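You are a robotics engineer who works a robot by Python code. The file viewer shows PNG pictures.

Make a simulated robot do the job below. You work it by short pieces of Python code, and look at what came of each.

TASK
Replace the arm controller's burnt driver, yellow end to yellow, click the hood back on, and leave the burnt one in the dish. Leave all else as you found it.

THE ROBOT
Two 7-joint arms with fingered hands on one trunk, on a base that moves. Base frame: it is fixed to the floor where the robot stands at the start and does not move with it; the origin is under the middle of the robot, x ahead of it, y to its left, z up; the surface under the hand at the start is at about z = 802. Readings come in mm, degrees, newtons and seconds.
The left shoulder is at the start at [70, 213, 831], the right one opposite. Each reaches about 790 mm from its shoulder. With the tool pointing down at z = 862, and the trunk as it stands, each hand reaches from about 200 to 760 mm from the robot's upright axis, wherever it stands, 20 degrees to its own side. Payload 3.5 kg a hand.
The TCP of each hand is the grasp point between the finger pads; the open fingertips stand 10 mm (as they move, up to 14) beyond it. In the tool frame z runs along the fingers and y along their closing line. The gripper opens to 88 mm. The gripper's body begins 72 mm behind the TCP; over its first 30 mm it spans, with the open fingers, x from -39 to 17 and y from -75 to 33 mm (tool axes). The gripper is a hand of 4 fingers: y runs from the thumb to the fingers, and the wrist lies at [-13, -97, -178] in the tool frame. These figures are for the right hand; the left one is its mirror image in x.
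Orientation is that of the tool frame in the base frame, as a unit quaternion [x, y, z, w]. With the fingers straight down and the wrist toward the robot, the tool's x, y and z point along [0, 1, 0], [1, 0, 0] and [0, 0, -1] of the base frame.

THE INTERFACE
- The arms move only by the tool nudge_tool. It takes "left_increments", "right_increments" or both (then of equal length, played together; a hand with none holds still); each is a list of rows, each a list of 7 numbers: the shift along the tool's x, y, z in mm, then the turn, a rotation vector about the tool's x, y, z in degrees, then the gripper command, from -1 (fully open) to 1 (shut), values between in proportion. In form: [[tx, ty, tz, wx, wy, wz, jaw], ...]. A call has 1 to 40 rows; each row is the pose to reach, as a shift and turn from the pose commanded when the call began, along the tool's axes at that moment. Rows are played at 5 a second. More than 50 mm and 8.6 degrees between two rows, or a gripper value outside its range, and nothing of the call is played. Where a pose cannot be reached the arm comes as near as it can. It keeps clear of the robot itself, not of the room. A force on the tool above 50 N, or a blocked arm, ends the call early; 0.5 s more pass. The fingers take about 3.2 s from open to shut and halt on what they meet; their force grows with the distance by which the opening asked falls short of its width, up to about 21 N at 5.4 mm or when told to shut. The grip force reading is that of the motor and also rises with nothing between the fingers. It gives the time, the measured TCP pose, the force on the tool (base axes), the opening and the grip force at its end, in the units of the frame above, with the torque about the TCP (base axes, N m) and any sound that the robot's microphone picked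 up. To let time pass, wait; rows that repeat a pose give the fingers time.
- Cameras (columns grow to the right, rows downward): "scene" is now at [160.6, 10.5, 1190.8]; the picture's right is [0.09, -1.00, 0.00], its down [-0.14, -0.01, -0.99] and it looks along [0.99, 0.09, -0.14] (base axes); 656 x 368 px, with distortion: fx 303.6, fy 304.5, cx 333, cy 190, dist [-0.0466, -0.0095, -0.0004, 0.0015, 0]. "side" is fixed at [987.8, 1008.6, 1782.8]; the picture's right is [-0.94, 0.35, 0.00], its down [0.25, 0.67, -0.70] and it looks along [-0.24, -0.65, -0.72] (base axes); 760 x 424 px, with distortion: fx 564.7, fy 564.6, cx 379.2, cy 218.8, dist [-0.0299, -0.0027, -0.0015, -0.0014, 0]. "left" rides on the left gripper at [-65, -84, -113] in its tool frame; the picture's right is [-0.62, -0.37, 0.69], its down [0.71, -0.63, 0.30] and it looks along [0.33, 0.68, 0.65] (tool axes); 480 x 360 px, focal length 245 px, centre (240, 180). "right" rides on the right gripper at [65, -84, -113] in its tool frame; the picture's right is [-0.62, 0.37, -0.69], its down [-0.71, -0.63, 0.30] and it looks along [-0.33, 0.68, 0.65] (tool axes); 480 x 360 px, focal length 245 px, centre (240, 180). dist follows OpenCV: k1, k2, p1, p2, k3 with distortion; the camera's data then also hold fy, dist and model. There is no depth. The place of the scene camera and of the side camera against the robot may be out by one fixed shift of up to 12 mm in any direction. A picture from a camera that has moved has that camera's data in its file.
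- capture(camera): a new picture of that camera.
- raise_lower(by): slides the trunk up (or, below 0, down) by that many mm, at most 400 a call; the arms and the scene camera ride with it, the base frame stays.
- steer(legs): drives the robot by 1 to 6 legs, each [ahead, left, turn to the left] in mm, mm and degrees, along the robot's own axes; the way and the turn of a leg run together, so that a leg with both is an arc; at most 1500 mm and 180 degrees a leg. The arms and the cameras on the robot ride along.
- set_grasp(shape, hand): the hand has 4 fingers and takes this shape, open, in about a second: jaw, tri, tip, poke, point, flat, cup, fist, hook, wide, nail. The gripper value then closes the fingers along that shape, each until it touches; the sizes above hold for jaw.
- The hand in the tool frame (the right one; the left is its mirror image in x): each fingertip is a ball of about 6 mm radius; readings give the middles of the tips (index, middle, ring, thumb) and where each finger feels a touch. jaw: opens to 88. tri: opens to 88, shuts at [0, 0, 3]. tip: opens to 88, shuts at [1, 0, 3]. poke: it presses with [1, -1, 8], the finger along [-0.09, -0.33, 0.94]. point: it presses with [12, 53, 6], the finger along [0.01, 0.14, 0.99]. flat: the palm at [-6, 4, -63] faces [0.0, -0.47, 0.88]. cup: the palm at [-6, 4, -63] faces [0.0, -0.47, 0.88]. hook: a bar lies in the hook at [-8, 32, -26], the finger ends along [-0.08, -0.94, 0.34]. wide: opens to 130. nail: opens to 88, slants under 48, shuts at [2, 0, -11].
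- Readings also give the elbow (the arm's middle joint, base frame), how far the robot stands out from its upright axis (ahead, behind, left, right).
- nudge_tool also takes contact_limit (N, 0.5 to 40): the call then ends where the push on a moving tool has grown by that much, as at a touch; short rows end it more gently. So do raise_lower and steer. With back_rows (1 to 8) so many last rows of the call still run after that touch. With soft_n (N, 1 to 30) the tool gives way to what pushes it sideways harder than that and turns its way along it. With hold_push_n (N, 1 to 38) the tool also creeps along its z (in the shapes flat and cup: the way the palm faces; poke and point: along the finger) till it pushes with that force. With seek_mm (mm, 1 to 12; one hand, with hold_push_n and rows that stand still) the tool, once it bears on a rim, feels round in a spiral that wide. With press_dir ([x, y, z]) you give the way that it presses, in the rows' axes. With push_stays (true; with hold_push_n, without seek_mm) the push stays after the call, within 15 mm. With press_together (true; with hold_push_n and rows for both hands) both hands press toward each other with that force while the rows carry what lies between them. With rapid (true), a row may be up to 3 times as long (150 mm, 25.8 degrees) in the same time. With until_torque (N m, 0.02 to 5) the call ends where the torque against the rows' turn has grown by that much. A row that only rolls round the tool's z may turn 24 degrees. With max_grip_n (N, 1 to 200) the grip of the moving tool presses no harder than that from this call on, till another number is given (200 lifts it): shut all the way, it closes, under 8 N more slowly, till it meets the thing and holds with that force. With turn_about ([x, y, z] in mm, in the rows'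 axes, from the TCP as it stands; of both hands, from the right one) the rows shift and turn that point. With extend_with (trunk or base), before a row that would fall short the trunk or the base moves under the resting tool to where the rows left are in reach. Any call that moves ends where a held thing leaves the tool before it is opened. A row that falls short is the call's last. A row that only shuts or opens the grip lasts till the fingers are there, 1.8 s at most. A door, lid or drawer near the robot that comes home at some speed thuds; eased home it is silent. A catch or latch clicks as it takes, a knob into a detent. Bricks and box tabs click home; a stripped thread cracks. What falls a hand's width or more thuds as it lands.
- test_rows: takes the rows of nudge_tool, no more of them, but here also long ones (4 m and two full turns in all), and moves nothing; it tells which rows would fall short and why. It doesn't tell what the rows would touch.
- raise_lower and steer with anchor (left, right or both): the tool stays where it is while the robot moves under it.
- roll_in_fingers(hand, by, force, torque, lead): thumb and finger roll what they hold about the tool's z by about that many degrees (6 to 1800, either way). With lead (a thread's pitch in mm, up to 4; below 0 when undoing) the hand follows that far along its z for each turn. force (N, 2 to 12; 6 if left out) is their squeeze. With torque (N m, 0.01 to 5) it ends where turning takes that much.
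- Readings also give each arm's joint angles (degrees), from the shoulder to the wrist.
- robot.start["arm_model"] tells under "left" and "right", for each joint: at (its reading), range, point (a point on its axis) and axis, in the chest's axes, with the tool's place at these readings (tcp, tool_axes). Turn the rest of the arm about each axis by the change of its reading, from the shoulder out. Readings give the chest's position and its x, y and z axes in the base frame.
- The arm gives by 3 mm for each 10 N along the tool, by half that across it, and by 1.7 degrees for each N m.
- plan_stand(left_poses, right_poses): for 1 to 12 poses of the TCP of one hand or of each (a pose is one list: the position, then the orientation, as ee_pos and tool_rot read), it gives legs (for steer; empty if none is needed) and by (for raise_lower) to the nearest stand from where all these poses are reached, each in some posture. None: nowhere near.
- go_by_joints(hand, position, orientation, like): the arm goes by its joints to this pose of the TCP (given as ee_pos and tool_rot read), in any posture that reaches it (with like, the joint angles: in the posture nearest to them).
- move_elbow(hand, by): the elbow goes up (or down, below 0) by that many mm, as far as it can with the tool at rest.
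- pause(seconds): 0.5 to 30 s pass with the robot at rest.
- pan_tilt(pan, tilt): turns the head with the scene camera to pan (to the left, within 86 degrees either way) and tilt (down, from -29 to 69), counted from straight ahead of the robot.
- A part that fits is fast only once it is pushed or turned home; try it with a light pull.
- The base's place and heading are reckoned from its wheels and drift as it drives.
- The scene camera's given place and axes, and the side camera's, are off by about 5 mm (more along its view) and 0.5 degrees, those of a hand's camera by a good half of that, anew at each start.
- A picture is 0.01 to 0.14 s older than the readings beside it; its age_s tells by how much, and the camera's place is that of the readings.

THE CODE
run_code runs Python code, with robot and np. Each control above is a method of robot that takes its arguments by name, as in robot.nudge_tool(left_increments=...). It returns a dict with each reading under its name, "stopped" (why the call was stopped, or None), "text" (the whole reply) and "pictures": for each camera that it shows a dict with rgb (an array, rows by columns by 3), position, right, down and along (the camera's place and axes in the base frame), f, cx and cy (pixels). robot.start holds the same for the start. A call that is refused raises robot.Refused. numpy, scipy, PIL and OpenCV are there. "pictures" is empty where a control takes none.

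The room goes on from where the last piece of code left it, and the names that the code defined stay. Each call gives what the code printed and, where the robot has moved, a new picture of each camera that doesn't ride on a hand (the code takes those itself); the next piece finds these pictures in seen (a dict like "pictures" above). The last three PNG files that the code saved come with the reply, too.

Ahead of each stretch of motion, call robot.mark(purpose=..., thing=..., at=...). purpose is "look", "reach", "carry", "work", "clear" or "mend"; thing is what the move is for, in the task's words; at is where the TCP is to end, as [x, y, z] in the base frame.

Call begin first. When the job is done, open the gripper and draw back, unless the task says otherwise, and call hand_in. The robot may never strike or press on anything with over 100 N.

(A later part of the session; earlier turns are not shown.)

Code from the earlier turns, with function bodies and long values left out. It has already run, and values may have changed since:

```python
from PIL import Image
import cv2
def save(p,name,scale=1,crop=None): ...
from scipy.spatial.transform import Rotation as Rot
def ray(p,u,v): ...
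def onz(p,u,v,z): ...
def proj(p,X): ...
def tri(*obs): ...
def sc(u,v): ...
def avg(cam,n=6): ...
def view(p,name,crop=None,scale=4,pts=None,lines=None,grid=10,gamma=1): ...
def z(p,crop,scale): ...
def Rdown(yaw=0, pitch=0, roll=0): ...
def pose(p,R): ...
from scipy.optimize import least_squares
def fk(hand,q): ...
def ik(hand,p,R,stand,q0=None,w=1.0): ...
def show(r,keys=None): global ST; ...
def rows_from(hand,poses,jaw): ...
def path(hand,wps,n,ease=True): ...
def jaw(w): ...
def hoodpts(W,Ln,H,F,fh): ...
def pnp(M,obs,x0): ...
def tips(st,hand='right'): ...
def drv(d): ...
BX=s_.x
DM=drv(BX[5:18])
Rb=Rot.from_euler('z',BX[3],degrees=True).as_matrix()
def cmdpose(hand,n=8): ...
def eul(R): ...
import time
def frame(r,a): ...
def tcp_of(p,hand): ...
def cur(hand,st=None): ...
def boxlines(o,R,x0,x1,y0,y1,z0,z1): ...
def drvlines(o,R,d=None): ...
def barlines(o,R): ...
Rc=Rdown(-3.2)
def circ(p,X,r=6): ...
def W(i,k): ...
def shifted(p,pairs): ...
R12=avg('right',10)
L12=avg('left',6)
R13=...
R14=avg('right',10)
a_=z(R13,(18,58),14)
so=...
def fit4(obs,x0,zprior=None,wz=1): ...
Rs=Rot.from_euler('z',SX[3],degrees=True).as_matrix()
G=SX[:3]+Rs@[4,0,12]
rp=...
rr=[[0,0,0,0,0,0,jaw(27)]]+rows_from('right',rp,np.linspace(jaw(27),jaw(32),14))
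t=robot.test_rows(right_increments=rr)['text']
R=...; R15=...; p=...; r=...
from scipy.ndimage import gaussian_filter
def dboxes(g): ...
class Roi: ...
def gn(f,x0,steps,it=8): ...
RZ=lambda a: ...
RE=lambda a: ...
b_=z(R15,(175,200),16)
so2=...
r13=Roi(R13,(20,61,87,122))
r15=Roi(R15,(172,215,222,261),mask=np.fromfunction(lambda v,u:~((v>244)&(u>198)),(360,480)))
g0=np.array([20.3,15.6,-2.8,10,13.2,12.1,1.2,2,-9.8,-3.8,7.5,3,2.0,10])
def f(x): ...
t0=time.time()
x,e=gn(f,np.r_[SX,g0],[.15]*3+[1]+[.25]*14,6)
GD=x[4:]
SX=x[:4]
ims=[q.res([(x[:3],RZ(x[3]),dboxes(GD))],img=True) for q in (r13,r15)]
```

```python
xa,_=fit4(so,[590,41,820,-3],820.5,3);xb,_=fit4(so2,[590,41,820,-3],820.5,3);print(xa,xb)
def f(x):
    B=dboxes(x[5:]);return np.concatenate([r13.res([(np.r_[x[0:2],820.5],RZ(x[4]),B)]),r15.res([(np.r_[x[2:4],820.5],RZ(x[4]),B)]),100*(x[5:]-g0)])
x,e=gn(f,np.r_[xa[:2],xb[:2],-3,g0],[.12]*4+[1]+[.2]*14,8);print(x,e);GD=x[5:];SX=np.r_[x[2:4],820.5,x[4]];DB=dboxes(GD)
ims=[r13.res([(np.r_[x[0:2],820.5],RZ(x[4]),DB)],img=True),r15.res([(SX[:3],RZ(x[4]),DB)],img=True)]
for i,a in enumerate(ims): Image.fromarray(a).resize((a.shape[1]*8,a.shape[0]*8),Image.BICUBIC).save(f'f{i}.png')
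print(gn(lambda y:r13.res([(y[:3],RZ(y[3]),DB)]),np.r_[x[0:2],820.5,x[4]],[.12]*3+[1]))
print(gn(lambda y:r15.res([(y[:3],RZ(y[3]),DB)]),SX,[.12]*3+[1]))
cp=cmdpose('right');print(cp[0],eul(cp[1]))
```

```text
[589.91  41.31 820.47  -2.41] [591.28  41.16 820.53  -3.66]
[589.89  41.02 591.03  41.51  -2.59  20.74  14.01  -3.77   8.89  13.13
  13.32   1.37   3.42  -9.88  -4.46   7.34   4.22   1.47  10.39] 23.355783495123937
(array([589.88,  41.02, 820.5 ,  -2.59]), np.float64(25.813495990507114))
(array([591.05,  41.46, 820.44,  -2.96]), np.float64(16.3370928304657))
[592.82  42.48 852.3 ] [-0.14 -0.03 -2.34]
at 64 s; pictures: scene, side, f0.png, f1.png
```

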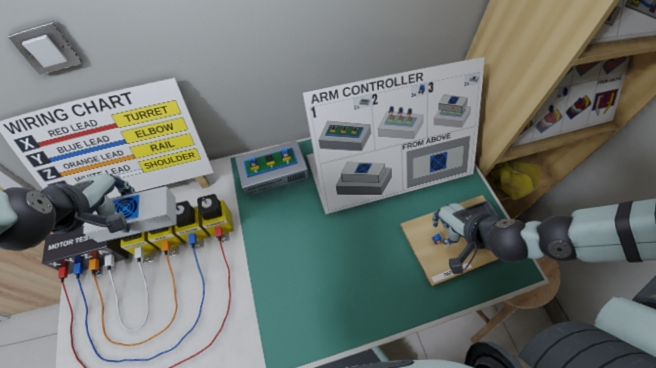

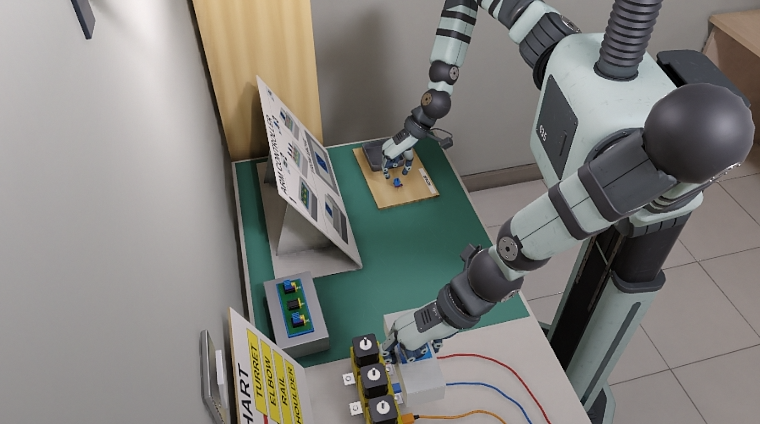

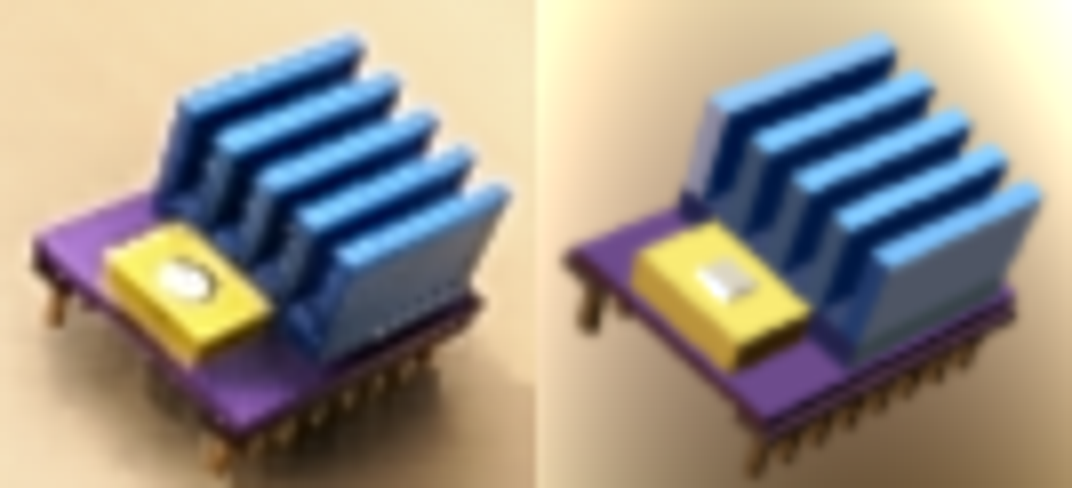

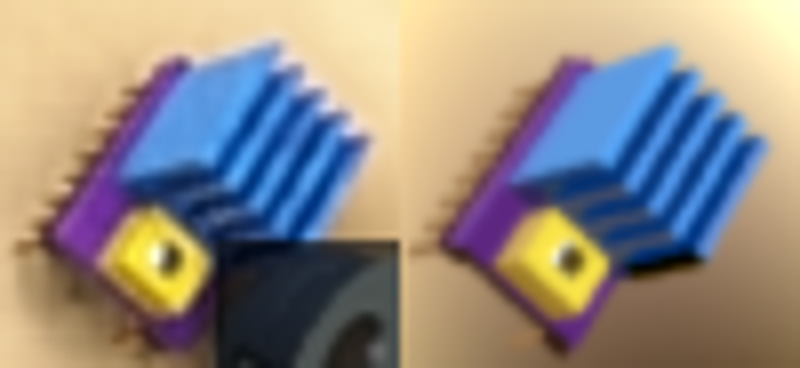

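```python
def rel(hand,ds,j,dyaw=None):
    # rows from shifts in base axes (and yaw about base z), counted from the commanded pose
    p0,R_=cur(hand);j=np.broadcast_to(j,(len(ds),));dyaw=np.broadcast_to(0 if dyaw is None else dyaw,(len(ds),))
    return [[float(a) for a in np.r_[R_.T@np.array(d,float),R_.T@[0,0,y],k]] for d,k,y in zip(ds,j,dyaw)]
ds=[np.array([-1.0,-0.5,0])*min(1,2*t)+[0,0,-17*t] for t in (.15,.38,.62,.82,.95,1)]
r=robot.nudge_tool(right_increments=rel('right',ds,jaw(24),-0.4),contact_limit=3); show(r,['right','sound','lean'])
R16=avg('right',10);p,R=tcp_of(R16,'right');print(p,eul(R))
def fmask(p,st,extra=1.5):
    m=np.ones((360,480),np.uint8);P_,R_=tcp_of(p,'right');T=np.array(st['right_fingertips'])
    for t,d,rr_ in((T[0],[0,8,-22],6),(T[3],[0,-12,-22],7)):
        a,b=proj(p,[P_+R_@t,P_+R_@(t+d)]);rad=rr_*245/((P_+R_@t-p['position'])@p['along'])+extra
        cv2.line(m,tuple(np.round(a).astype(int).tolist()),tuple(np.round(b).astype(int).tolist()),0,int(round(2*rad)))
    return m.astype(bool)
q=Roi(R16,(183,203,243,257),mask=fmask(R16,r))
y,e=gn(lambda y:q.res([(np.r_[y[:2],820.5],RZ(y[2]),DB)]),[SX[0],SX[1],-2.8],[.2,.2,1]);print(y,e,'tcp - origin',p-np.r_[y[:2],820.5])
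a=q.res([(np.r_[y[:2],820.5],RZ(y[2]),DB)],img=True);Image.fromarray(a).resize((a.shape[1]*8,a.shape[0]*8),Image.BICUBIC).save('f0.png')
view(R16,'r.png',(165,180,265,275),10,grid=10)
```

```text
stopped None
right_ee_pos: [591.5, 41.7, 834.7]
right_tool_rot: [0.724, 0.69, 0.0, 0.002]
right_contact_force: [-0.5, -0.4, 0.1]
right_torque: [0.0, 0.02, -0.01]
right_finger_gap: 25.0
right_grip_force: 0.1
right_shape: tip
right_fingertips: [[0.0, 18.0, 3.0], [-8.3, -3.9, -39.1], [-21.1, -6.3, -45.9], [0.0, -18.3, 1.4]]
right_joint angles: [114.1, 67.9, 4.9, 127.1, -11.4, 34.7, -85.1]
right_elbow: [376.2, -95.7, 1254.7]
right joints allow a turn about the tool's z of: [20.0, -180.0]
[591.82  40.25 835.79] [-0.19 -0.18 -2.75]
[589.52  40.62  -2.65] 17.117970600447176 tcp - origin [ 2.31 -0.37 15.29]
at 66 s; pictures: scene, side, f0.png, r.png
```

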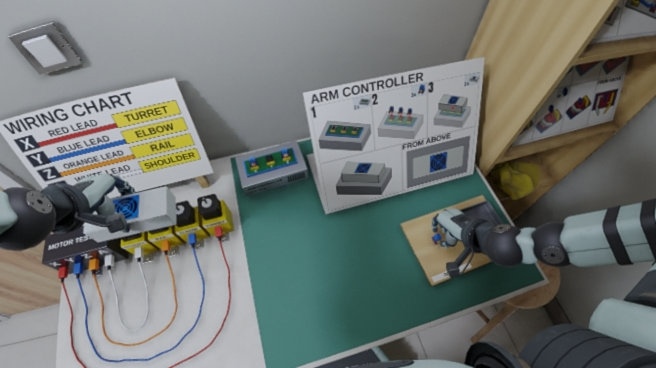

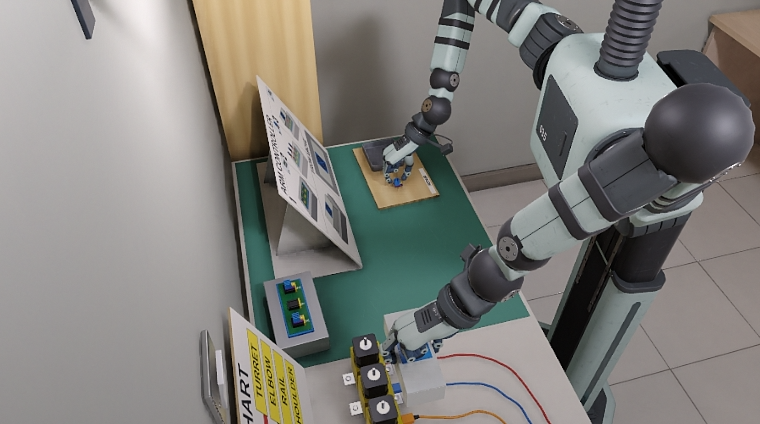

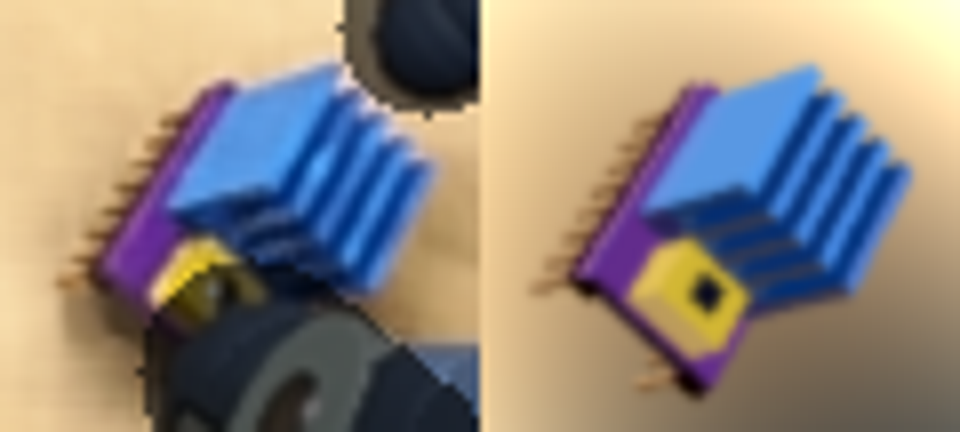

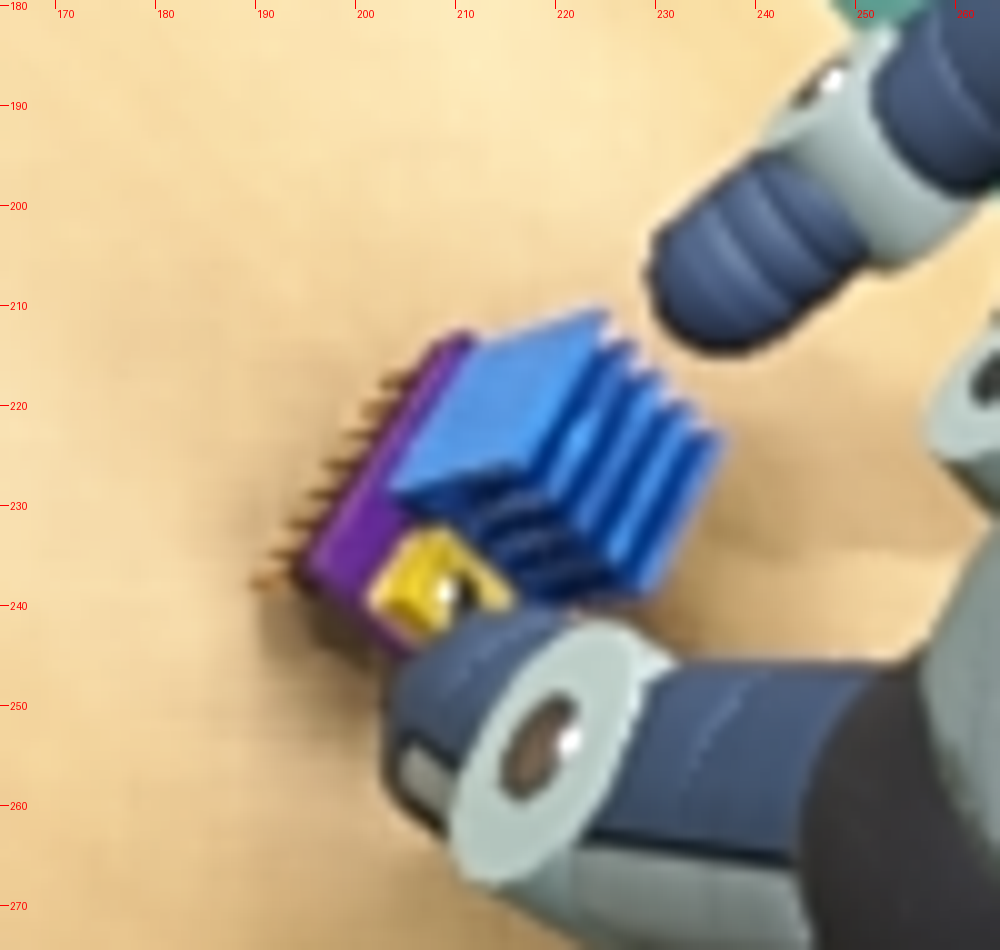

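```python
ds=[[0.3,0.1,-1.2],[0.5,0.2,-2.1],[0.5,0.2,-2.1],[0.5,0.2,-2.1],[0.5,0.2,-2.1]]
r=robot.nudge_tool(right_increments=rel('right',ds,[jaw(24),jaw(20),1,1,1]),max_grip_n=6); show(r,['right','sound','lean'])
R17=avg('right',10);p,R=tcp_of(R17,'right');print(p,eul(R))
view(R17,'r.png',(165,180,265,275),10,grid=10)
```

```text
stopped None
right_ee_pos: [591.9, 41.6, 833.1]
right_tool_rot: [0.724, 0.689, -0.001, 0.002]
right_contact_force: [0.2, -0.3, -0.3]
right_mean force: [-0.14, -0.23, 0.01]
right_torque: [0.01, -0.03, -0.03]
right_finger_gap: 7.1
right_grip_force: 6.4
right_shape: tip
right_fingertips: [[0.6, 8.8, 4.8], [-7.6, -3.1, -45.2], [-21.5, -6.1, -51.8], [-0.2, -12.0, 3.3]]
right_touch: [[1.3, 5.2, 3.9], -, -, [-0.3, -8.8, 3.4]]
right_joint angles: [113.3, 67.6, 5.3, 126.8, -11.8, 34.7, -85.1]
right_elbow: [377.3, -96.8, 1248.8]
right joints allow a turn about the tool's z of: [20.0, -180.0]
[592.74  41.69 833.34] [-0.16 -0.25 -2.76]
at 68 s; pictures: scene, side, r.png
```

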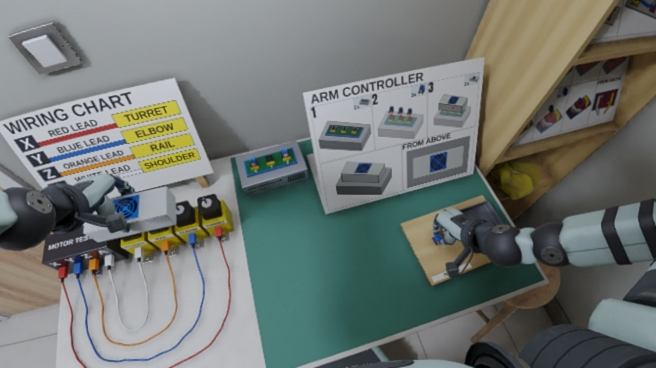

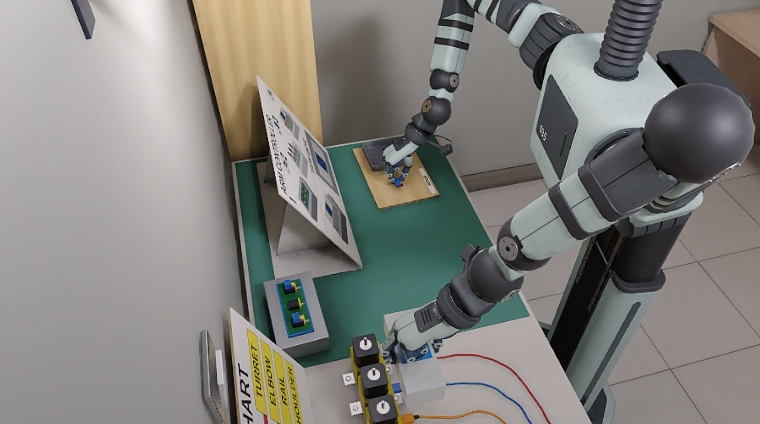

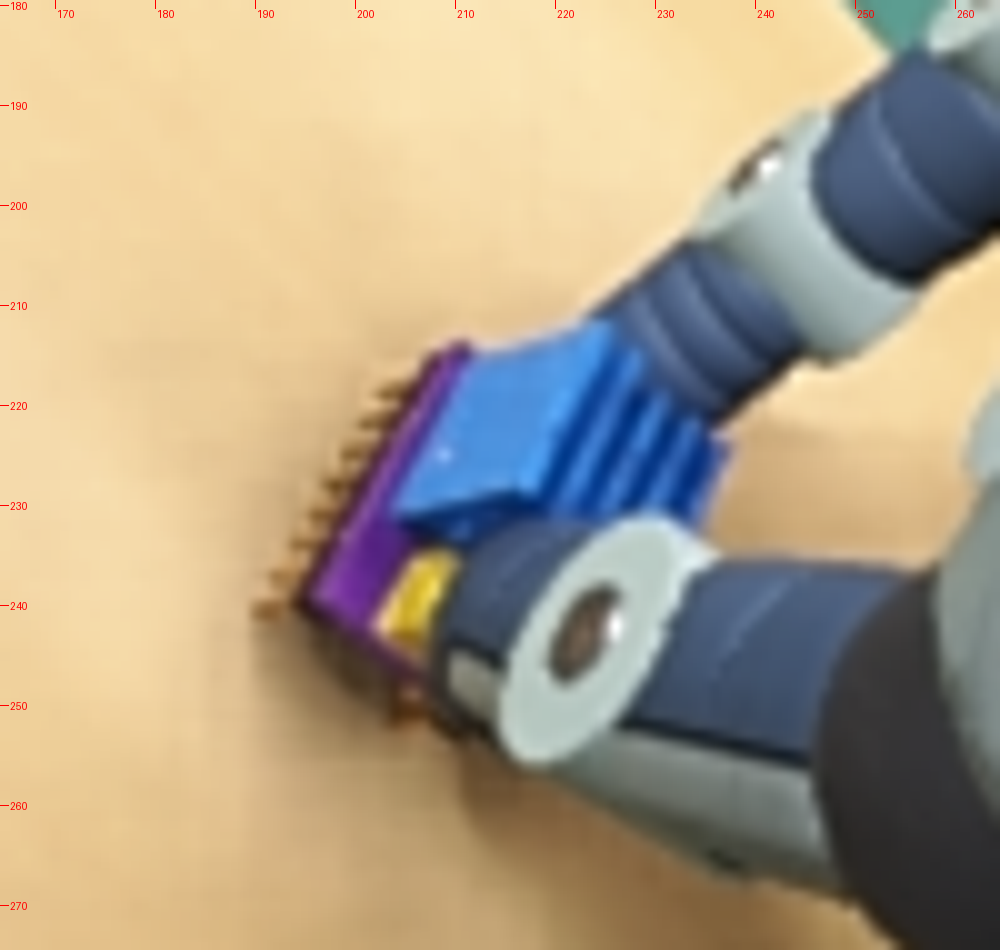

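```python
robot.mark(purpose='carry',thing='new driver',at=[935.5,341,882])
r=robot.nudge_tool(right_increments=rel('right',[[0,0,0],[0,0,0],[0,0,3],[0,0,9],[1,2,18]],1),max_grip_n=20); show(r,['right','sound','lean'])
R18=avg('right',10);p,R=tcp_of(R18,'right');print(p,eul(R));ST18=r
view(R18,'r.png',(165,180,265,275),10,grid=10)
def inhand(pic,st,x0=None,name=None):
    # driver pose in hand axes (x ahead, y left, z up when the hand points down)
    P_,R_=tcp_of(pic,'right');Rh=R_@Rdown().T;q=Roi(pic,(183,203,243,257),mask=fmask(pic,st,0.5))
    it=lambda y:[(P_+Rh@y[:3],Rh@RE(y[3:]),DB)]
    y,e=gn(lambda y:np.r_[q.res(it(y)),60*(y[2]+13)],[-3.8,0.8,-13,0,0,0] if x0 is None else x0,[.15]*3+[1]*3,12)
    if name: a=q.res(it(y),img=True);Image.fromarray(a).resize((a.shape[1]*8,a.shape[0]*8),Image.BICUBIC).save(name)
    return y,e
print('before grip',inhand(R16,{'right_fingertips':[[0,18,3],[0,0,0],[0,0,0],[0,-18.3,2]]},[-3.8,1.5,-13,0,0,0]))
print('6N',inhand(R17,r));print('lifted',inhand(R18,r,name='f0.png'))
print('burnt',inhand(R13,r,name='f1.png'),inhand(R14,r))
```

```text
stopped None
right_ee_pos: [594.2, 43.7, 850.8]
right_tool_rot: [0.724, 0.689, -0.001, 0.002]
right_contact_force: [-1.0, 0.3, -0.1]
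right_torque: [0.0, 0.02, 0.0]
right_finger_gap: 4.9
right_grip_force: 19.8
right_shape: tip
right_fingertips: [[1.6, 7.7, 3.4], [-7.3, -1.8, -48.8], [-21.6, -3.9, -55.3], [-0.1, -11.7, 2.1]]
right_touch: [[1.3, 4.2, 3.4], -, -, [-0.6, -10.3, 4.9]]
right_joint angles: [120.3, 70.0, 3.2, 129.6, -6.2, 35.0, -83.9]
right_elbow: [364.8, -92.7, 1258.3]
right joints allow a turn about the tool's z of: [20.0, -180.0]
[594.32  43.14 851.32] [-0.2  -0.13 -2.76]
before grip (array([ -3.89,   1.17, -13.2 ,  -1.34,   0.14,  -0.08]), np.float64(17.427657572192192))
6N (array([ -4.45,   0.48, -12.79,  -1.27,  -2.75,   5.05]), np.float64(16.909144201866912))
lifted (array([ -4.18,   0.43, -13.08,   0.45,  -0.88,   5.36]), np.float64(16.874926939033465))
burnt (array([ -4.1 ,   0.76, -12.59,  -1.42,  -3.18,   2.55]), np.float64(15.24866137766413)) (array([ -5.77,   2.02, -10.76,  -1.76,  -4.69,  -0.05]), np.float64(18.872782739304174))
at 70 s; pictures: scene, side, r.png, f0.png, f1.png
```

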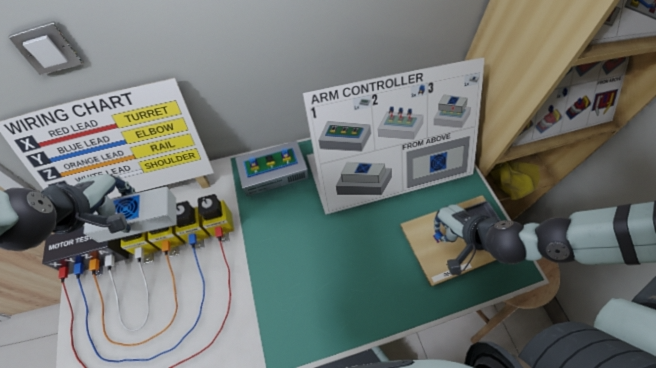

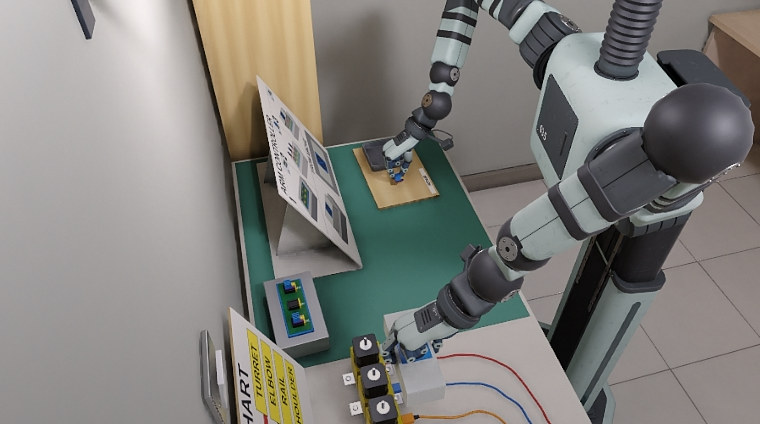

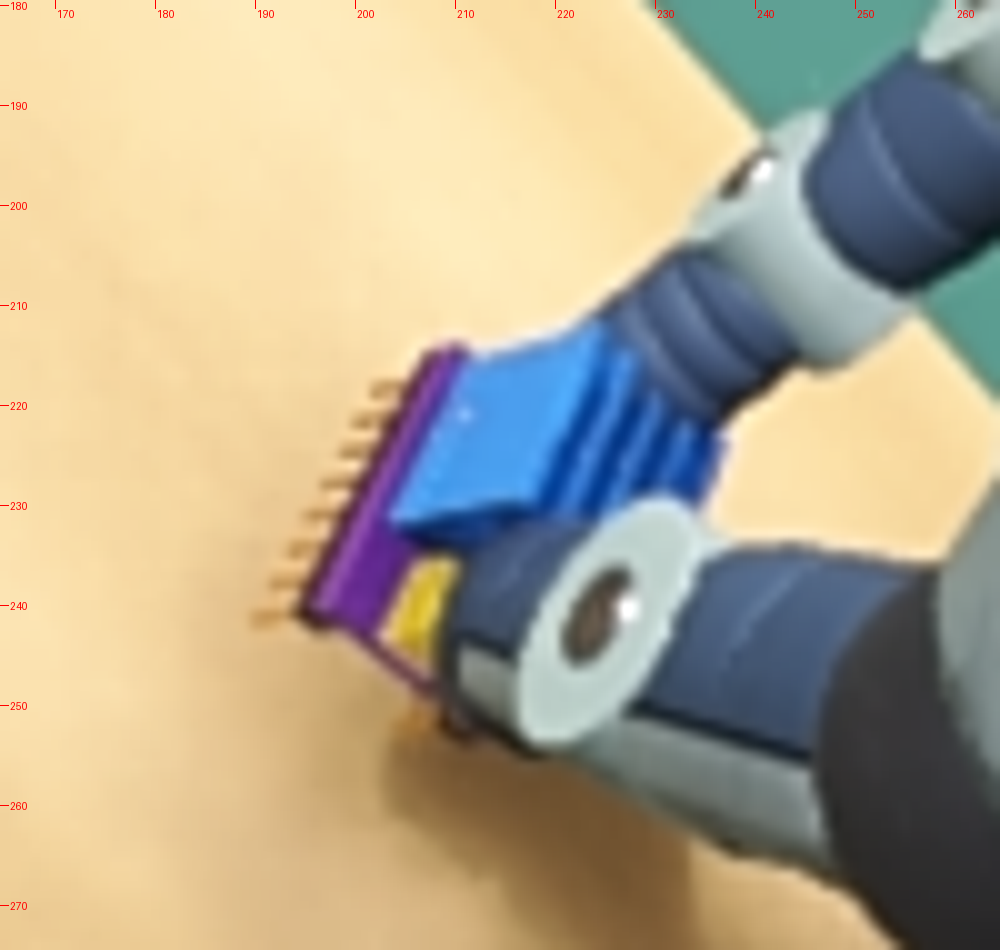

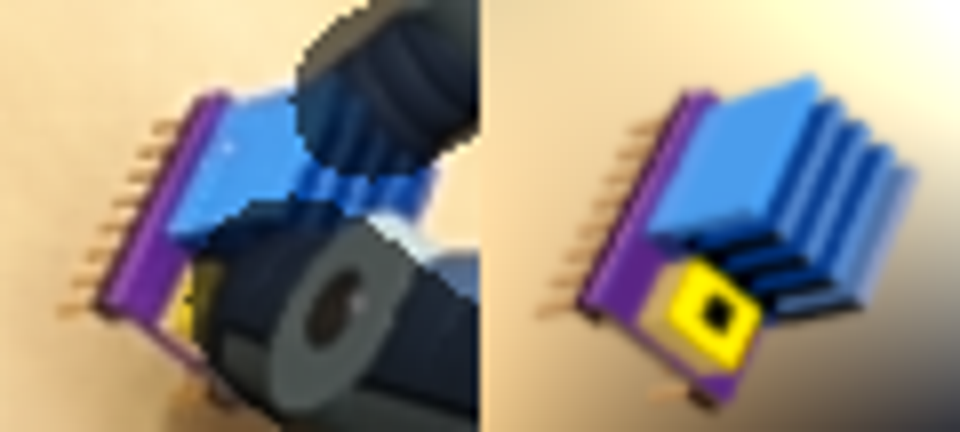

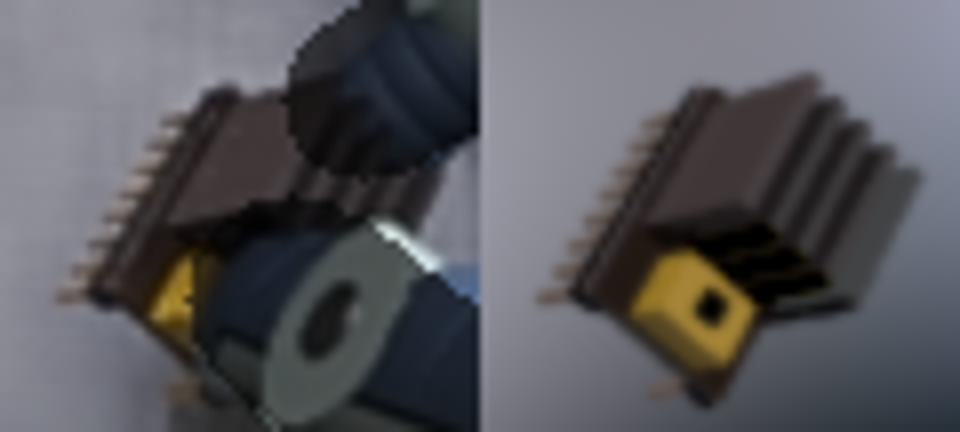

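```python
def rows_cmd(hand,wps,n,j):
    global cur
    cp=cmdpose(hand)[:2];old=cur;cur=lambda h,st=None:cp
    try: return rows_from(hand,path(hand,wps,n),j)
    finally: cur=old
Ri=Rdown(-8.2)
rr=rows_cmd('right',[([612,62,885],Rdown(-3.5)),([738,278,922],Rdown(-6)),([850,338,930],Ri),([928,341,918],Ri),([935.2,341,896],Ri)],24,1)
t=robot.test_rows(right_increments=rr)['text'];print(t)
if 'every row' in t:
    r=robot.nudge_tool(right_increments=rr); show(r,['right','sound','lean','left_touch'])
    R19=avg('right',10);p,R=tcp_of(R19,'right');print(p,eul(R));L19=avg('left',10);ST19=r
    view(R19,'r.png',(165,180,265,275),10,grid=10,gamma=.6);view(L19,'l.png',(375,0,435,30),18,gamma=.6,grid=5)
```

```text
every row is in reach
right fingertips at the last pose, as now bent (base frame): [[943.0, 341.0, 892.0], [932.0, 334.0, 945.0], [928.0, 320.0, 951.0], [923.0, 342.0, 894.0]]
stopped None
left_touch: [[-6.8, 31.2, 1.4], [7.0, 29.9, 2.4], -, [0.7, -27.1, 2.9]]
right_ee_pos: [936.5, 341.1, 897.1]
right_tool_rot: [0.755, 0.655, 0.001, 0.002]
right_contact_force: [-0.4, 0.0, 1.3]
right_torque: [0.0, 0.0, -0.01]
right_finger_gap: 5.2
right_grip_force: 20.2
right_shape: tip
right_fingertips: [[0.2, 8.1, 4.9], [-7.3, -1.8, -48.8], [-21.0, -1.8, -55.1], [-0.8, -11.1, 2.6]]
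right_touch: [[0.4, 6.0, 4.4], -, -, [-0.3, -7.5, 3.6]]
right_joint angles: [96.6, -18.4, 41.4, 52.3, 39.7, 2.5, -13.2]
right_elbow: [627.2, 237.2, 1236.5]
right joints allow a turn about the tool's z of: [10.0, -70.0]
[935.54 341.35 895.27] [-0.18 -0.18 -8.  ]
at 76 s; pictures: scene, side, r.png, l.png
```

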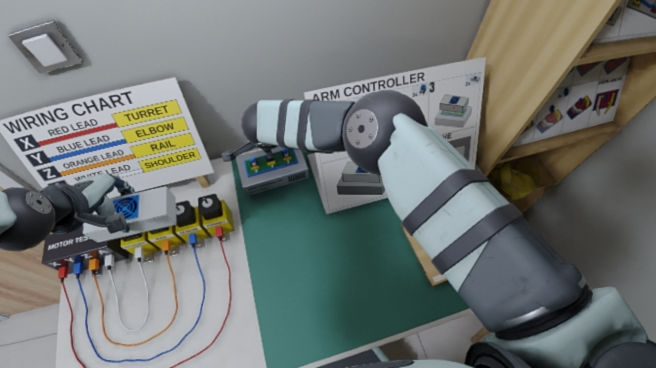

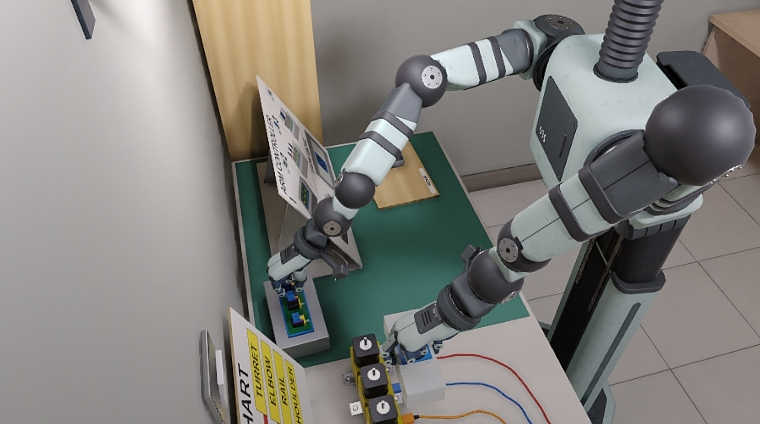

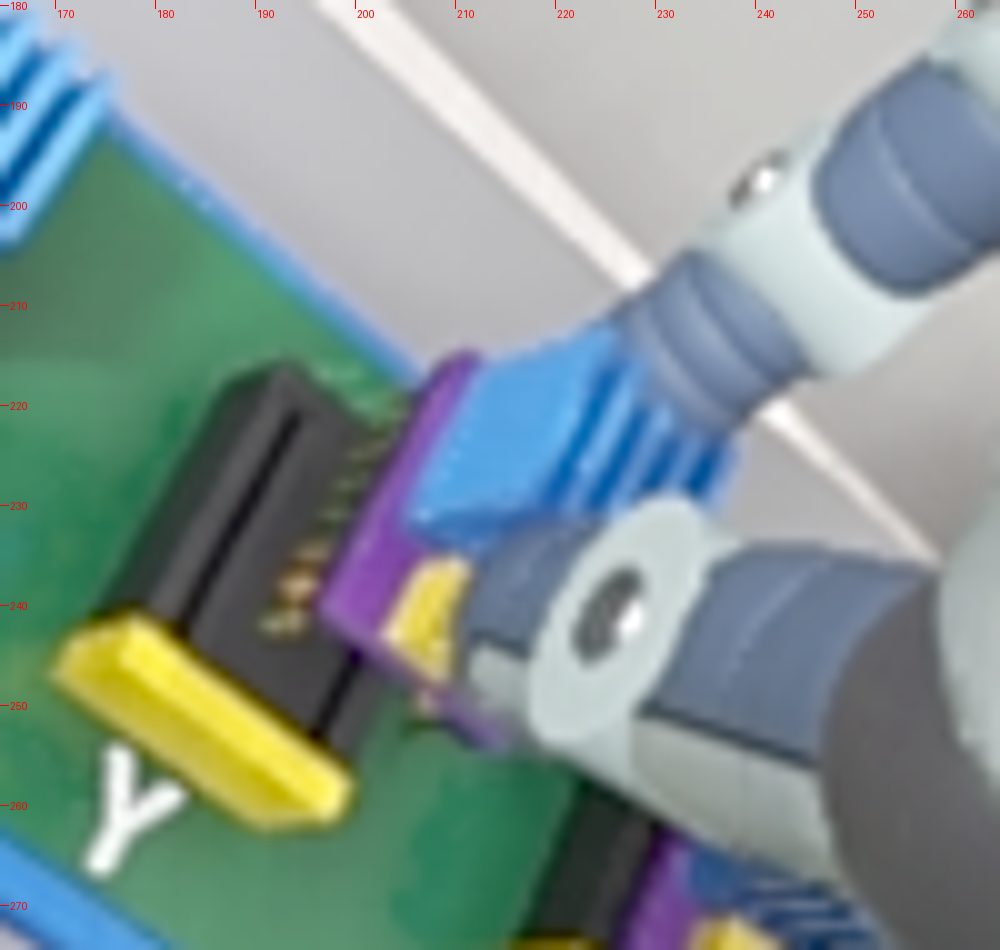

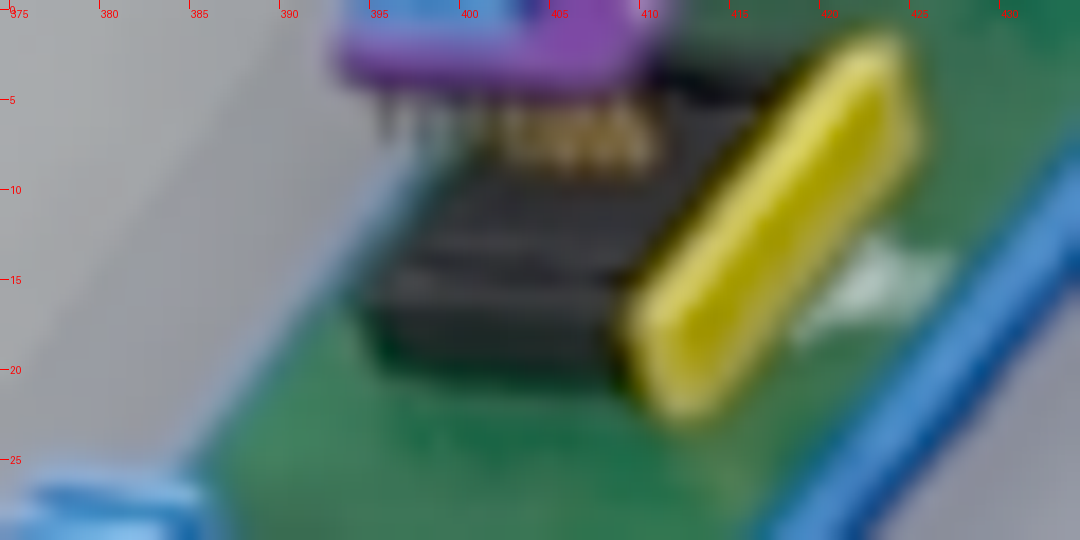

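```python
view(R19,'r.png',(166,208,222,266),18,grid=5,gamma=.6);view(R12,'r2.png',(166,208,222,266),18,grid=5,gamma=.6)
view(L19,'/tmp/a.png',(388,0,428,25),26,gamma=.6,grid=5);view(L12,'/tmp/b.png',(388,0,428,25),26,gamma=.6,grid=5)
Image.fromarray(np.vstack([np.array(Image.open('/tmp/a.png')),np.array(Image.open('/tmp/b.png'))])).save('l.png')
print(L19['position'],L12['position'])
```

```text
[ 702.6  568.1 1145.9] [ 702.3  568.  1146. ]
at 76 s; pictures: a.png, b.png, l.png
```

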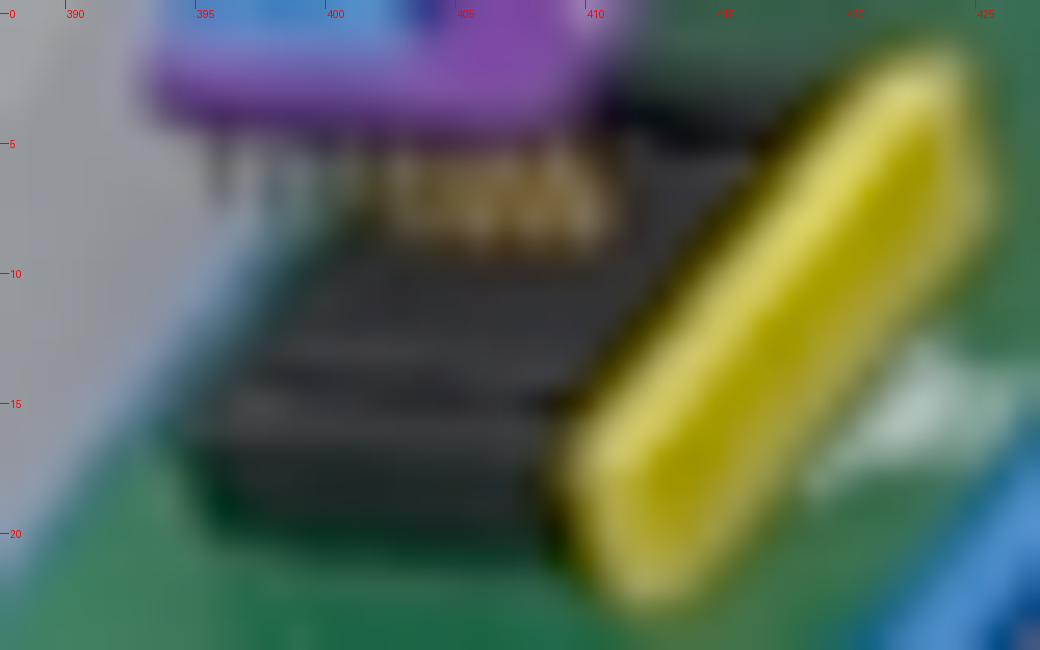

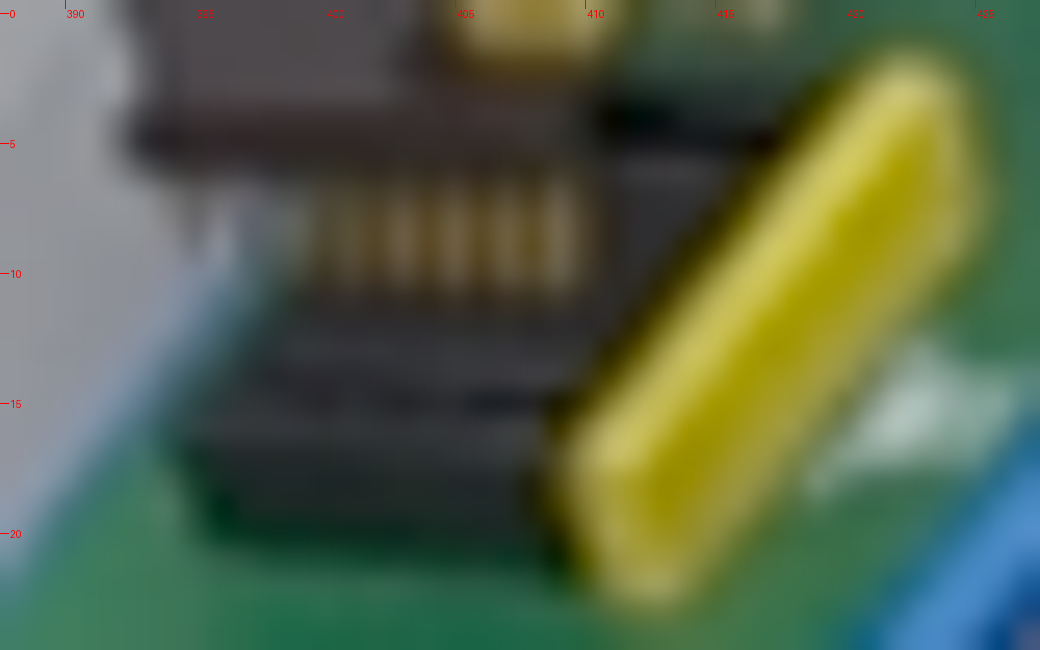

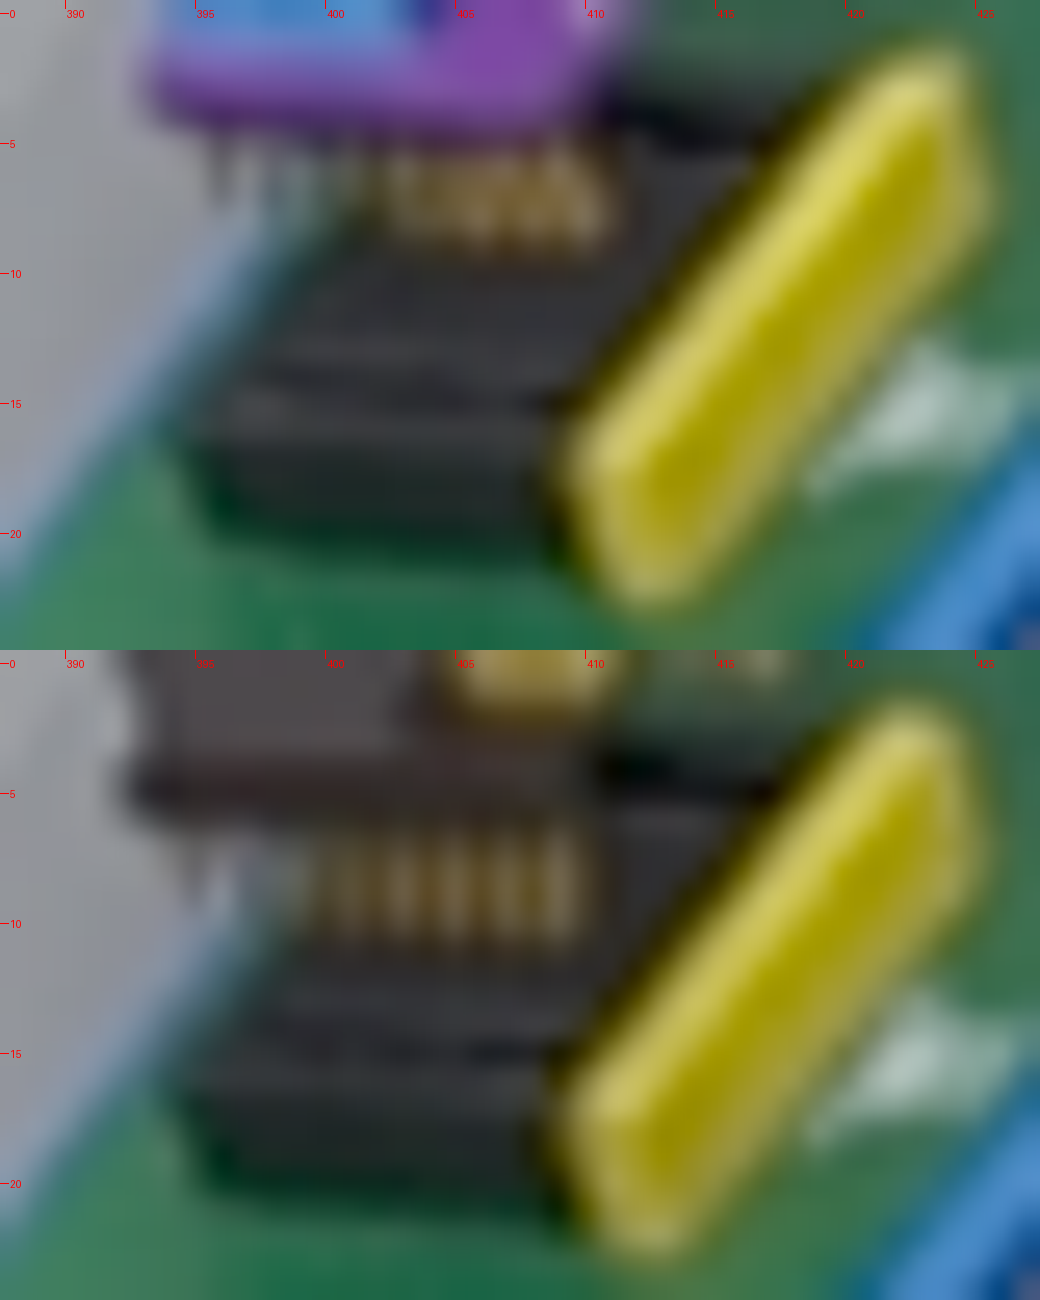

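View /workdir/runs/start0/r.png

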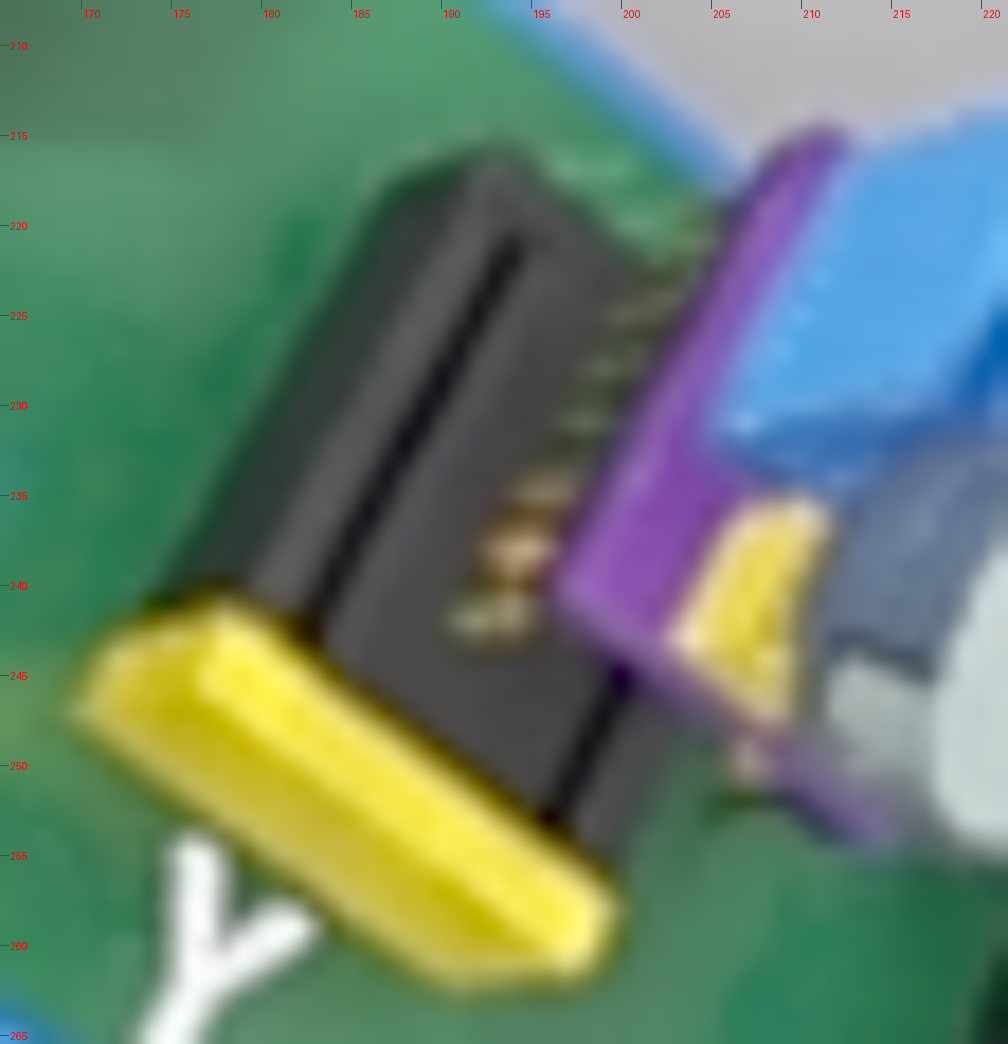

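View /workdir/runs/start0/r2.png

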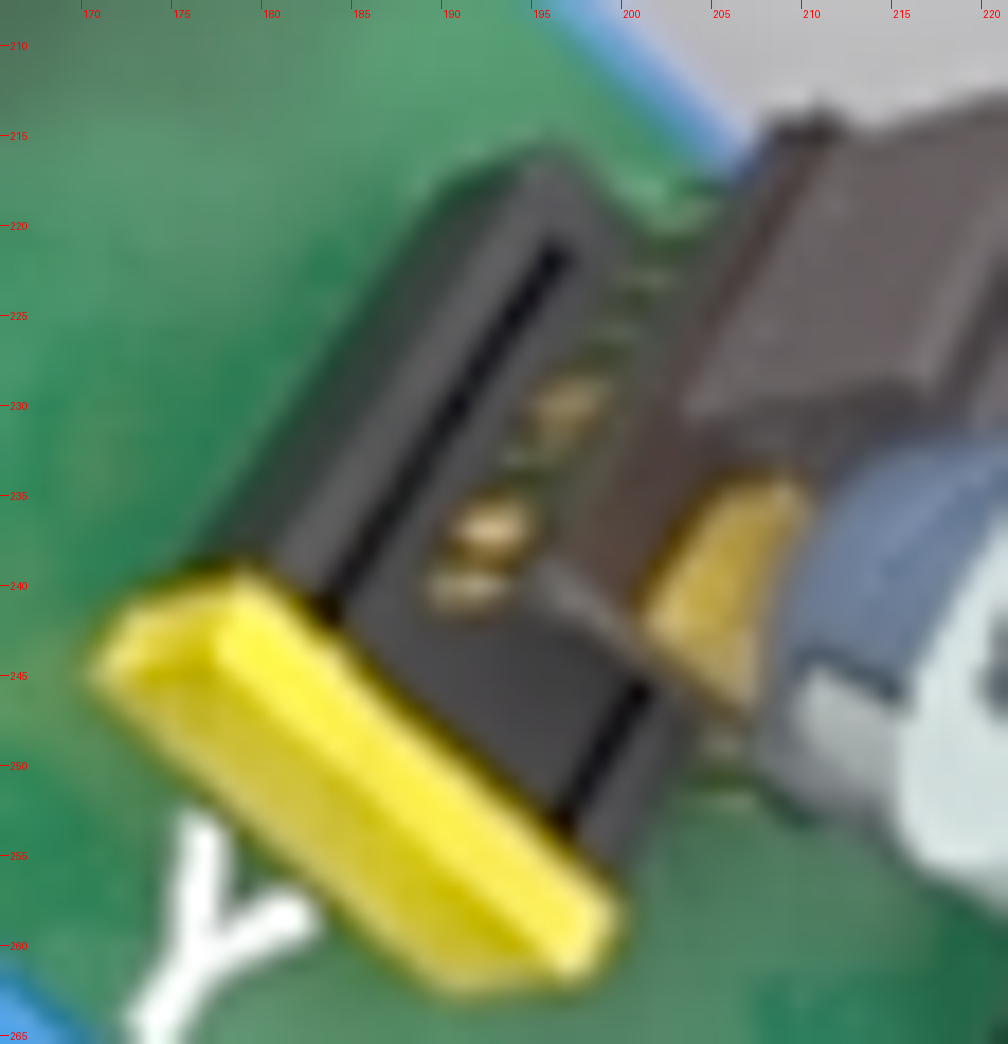

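```python
def S(X): return Rb.T@(X-BX[:3])
out={}
for nm,Rp,Lp_,rb,lb,pts in [('new',R19,L19,dict(y_nlb=(62,710),y_nrb=(455,998),y_fr=(625,905),y_nr=(585,985),y_fl=(222,592)),dict(y_nlb=(672,615),y_nrb=(1003,208)),
      dict(slot_f=((517,237),None),slot_n=((305,640),None),slot2_n=((550,828),None),pin_n=((447,628),(597,252)),pin_f=((655,226),(222,212)),pin2_n=((705,803),None),pcb_fl=((828,120),(135,58)),pcb_nl=((552,595),(562,95)))),
    ('burnt',R12,L12,dict(y_nlb=(80,672),y_nrb=(452,1000),y_fr=(628,910),y_nr=(580,988),y_fl=(245,560)),dict(y_nlb=(675,613),y_nrb=(998,208)),
      dict(slot_f=((563,243),None),slot_n=((322,618),None),slot2_n=((560,832),None),pin_n=((423,598),(568,300)),pin_f=((632,220),(197,262)),pin2_n=((680,793),None),pcb_fl=((825,100),(112,112)),pcb_nl=((535,570),(535,145))))]:
    a=z(Rp,(166,208),18);b=z(Lp_,(388,0),26)
    Rs_=shifted(Rp,[(W(0,k),a(*v)) for k,v in rb.items()]);Ls_=shifted(Lp_,[(W(0,k),b(*v)) for k,v in lb.items()])
    a=z(Rs_,(166,208),18);b=z(Ls_,(388,0),26);print(nm);zz=0
    for k,(u,v) in pts.items():
        if v is None: X=S(onz(*a(*u),BX[2]+(-4.7 if 'slot' in k else zz)));e=''
        else:
            X,e=tri(a(*u),b(*v));X=S(X)
            if k=='pin_n': zz=X[2]
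        print('  ',k,X,e)
print(inhand(R19,ST19,[-4.2,.4,-13,0,0,5]))
```

```text
[[-2.77, 1.44], [-2.26, 1.69], [-2.09, 1.82], [-2.38, 2.1], [-3.11, 0.79]]
[[0.53, -0.38], [1.25, -0.91]]
new
   slot_f [10.11  6.98 -4.7 ] 
   slot_n [-8.49  6.77 -4.7 ] 
   slot2_n [-8.48 -5.92 -4.7 ] 
   pin_n [-8.76  5.77  3.48] [0.1, 0.1]
   pin_f [6.03 8.86 9.27] [0.3, 0.3]
   pin2_n [-7.88 -6.88  3.48] 
   pcb_fl [ 7.79  9.18 18.79] [0.0, 0.0]
   pcb_nl [-12.09   8.76  16.2 ] [0.5, 0.5]
[[0.72, 2.06], [0.9, 2.2], [1.1, 2.33], [0.72, 2.66], [0.38, 1.57]]
[[0.89, -0.6], [1.32, -1.07]]
burnt
   slot_f [ 9.62  6.93 -4.7 ] 
   slot_n [-8.67  6.68 -4.7 ] 
   slot2_n [-8.59 -6.08 -4.7 ] 
   pin_n [-8.83  7.08  2.55] [0.5, 0.5]
   pin_f [ 4.31 11.35  9.53] [1.0, 1.0]
   pin2_n [-7.95 -5.94  2.55] 
   pcb_fl [ 8.02 10.43 17.13] [0.4, 0.4]
   pcb_nl [-11.73   9.16  14.51] [0.3, 0.3]
(array([ -4.13,  -0.44, -12.92,  -1.53,  -1.21,   3.97]), np.float64(29.843559983768184))
at 76 s; pictures: none, as the robot has not moved
```

```python
r=robot.nudge_tool(right_increments=rel('right',[[0,.6,-1.5],[0.1,1.1,-3.7],[0.1,1.1,-5.5],[0.1,1.1,-6.3]],1),contact_limit=3); show(r,['right','sound','lean'])
R20=avg('right',10);p,R=tcp_of(R20,'right');print(p,eul(R));L20=avg('left',10);ST20=r
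view(R20,'r.png',(166,208,222,266),18,grid=5,gamma=.6);view(L20,'l.png',(388,0,428,25),26,gamma=.6,grid=5)
```

```text
stopped None
right_ee_pos: [935.1, 342.1, 890.4]
right_tool_rot: [0.755, 0.655, 0.001, 0.001]
right_contact_force: [-0.6, 0.5, 0.4]
right_torque: [0.0, 0.03, 0.0]
right_finger_gap: 5.1
right_grip_force: 20.1
right_shape: tip
right_fingertips: [[0.2, 8.1, 4.9], [-7.3, -1.8, -48.8], [-21.0, -1.8, -55.1], [-2.3, -10.9, 2.2]]
right_touch: [[-0.9, 5.2, 3.6], -, -, [-0.1, -9.4, 3.6]]
right_joint angles: [95.4, -18.9, 40.8, 51.1, 39.2, 2.4, -13.5]
right_elbow: [628.2, 237.8, 1233.6]
right joints allow a turn about the tool's z of: [10.0, -70.0]
[937.16 340.58 890.42] [-0.12 -0.13 -8.14]
at 77 s; pictures: scene, side, r.png, l.png
```

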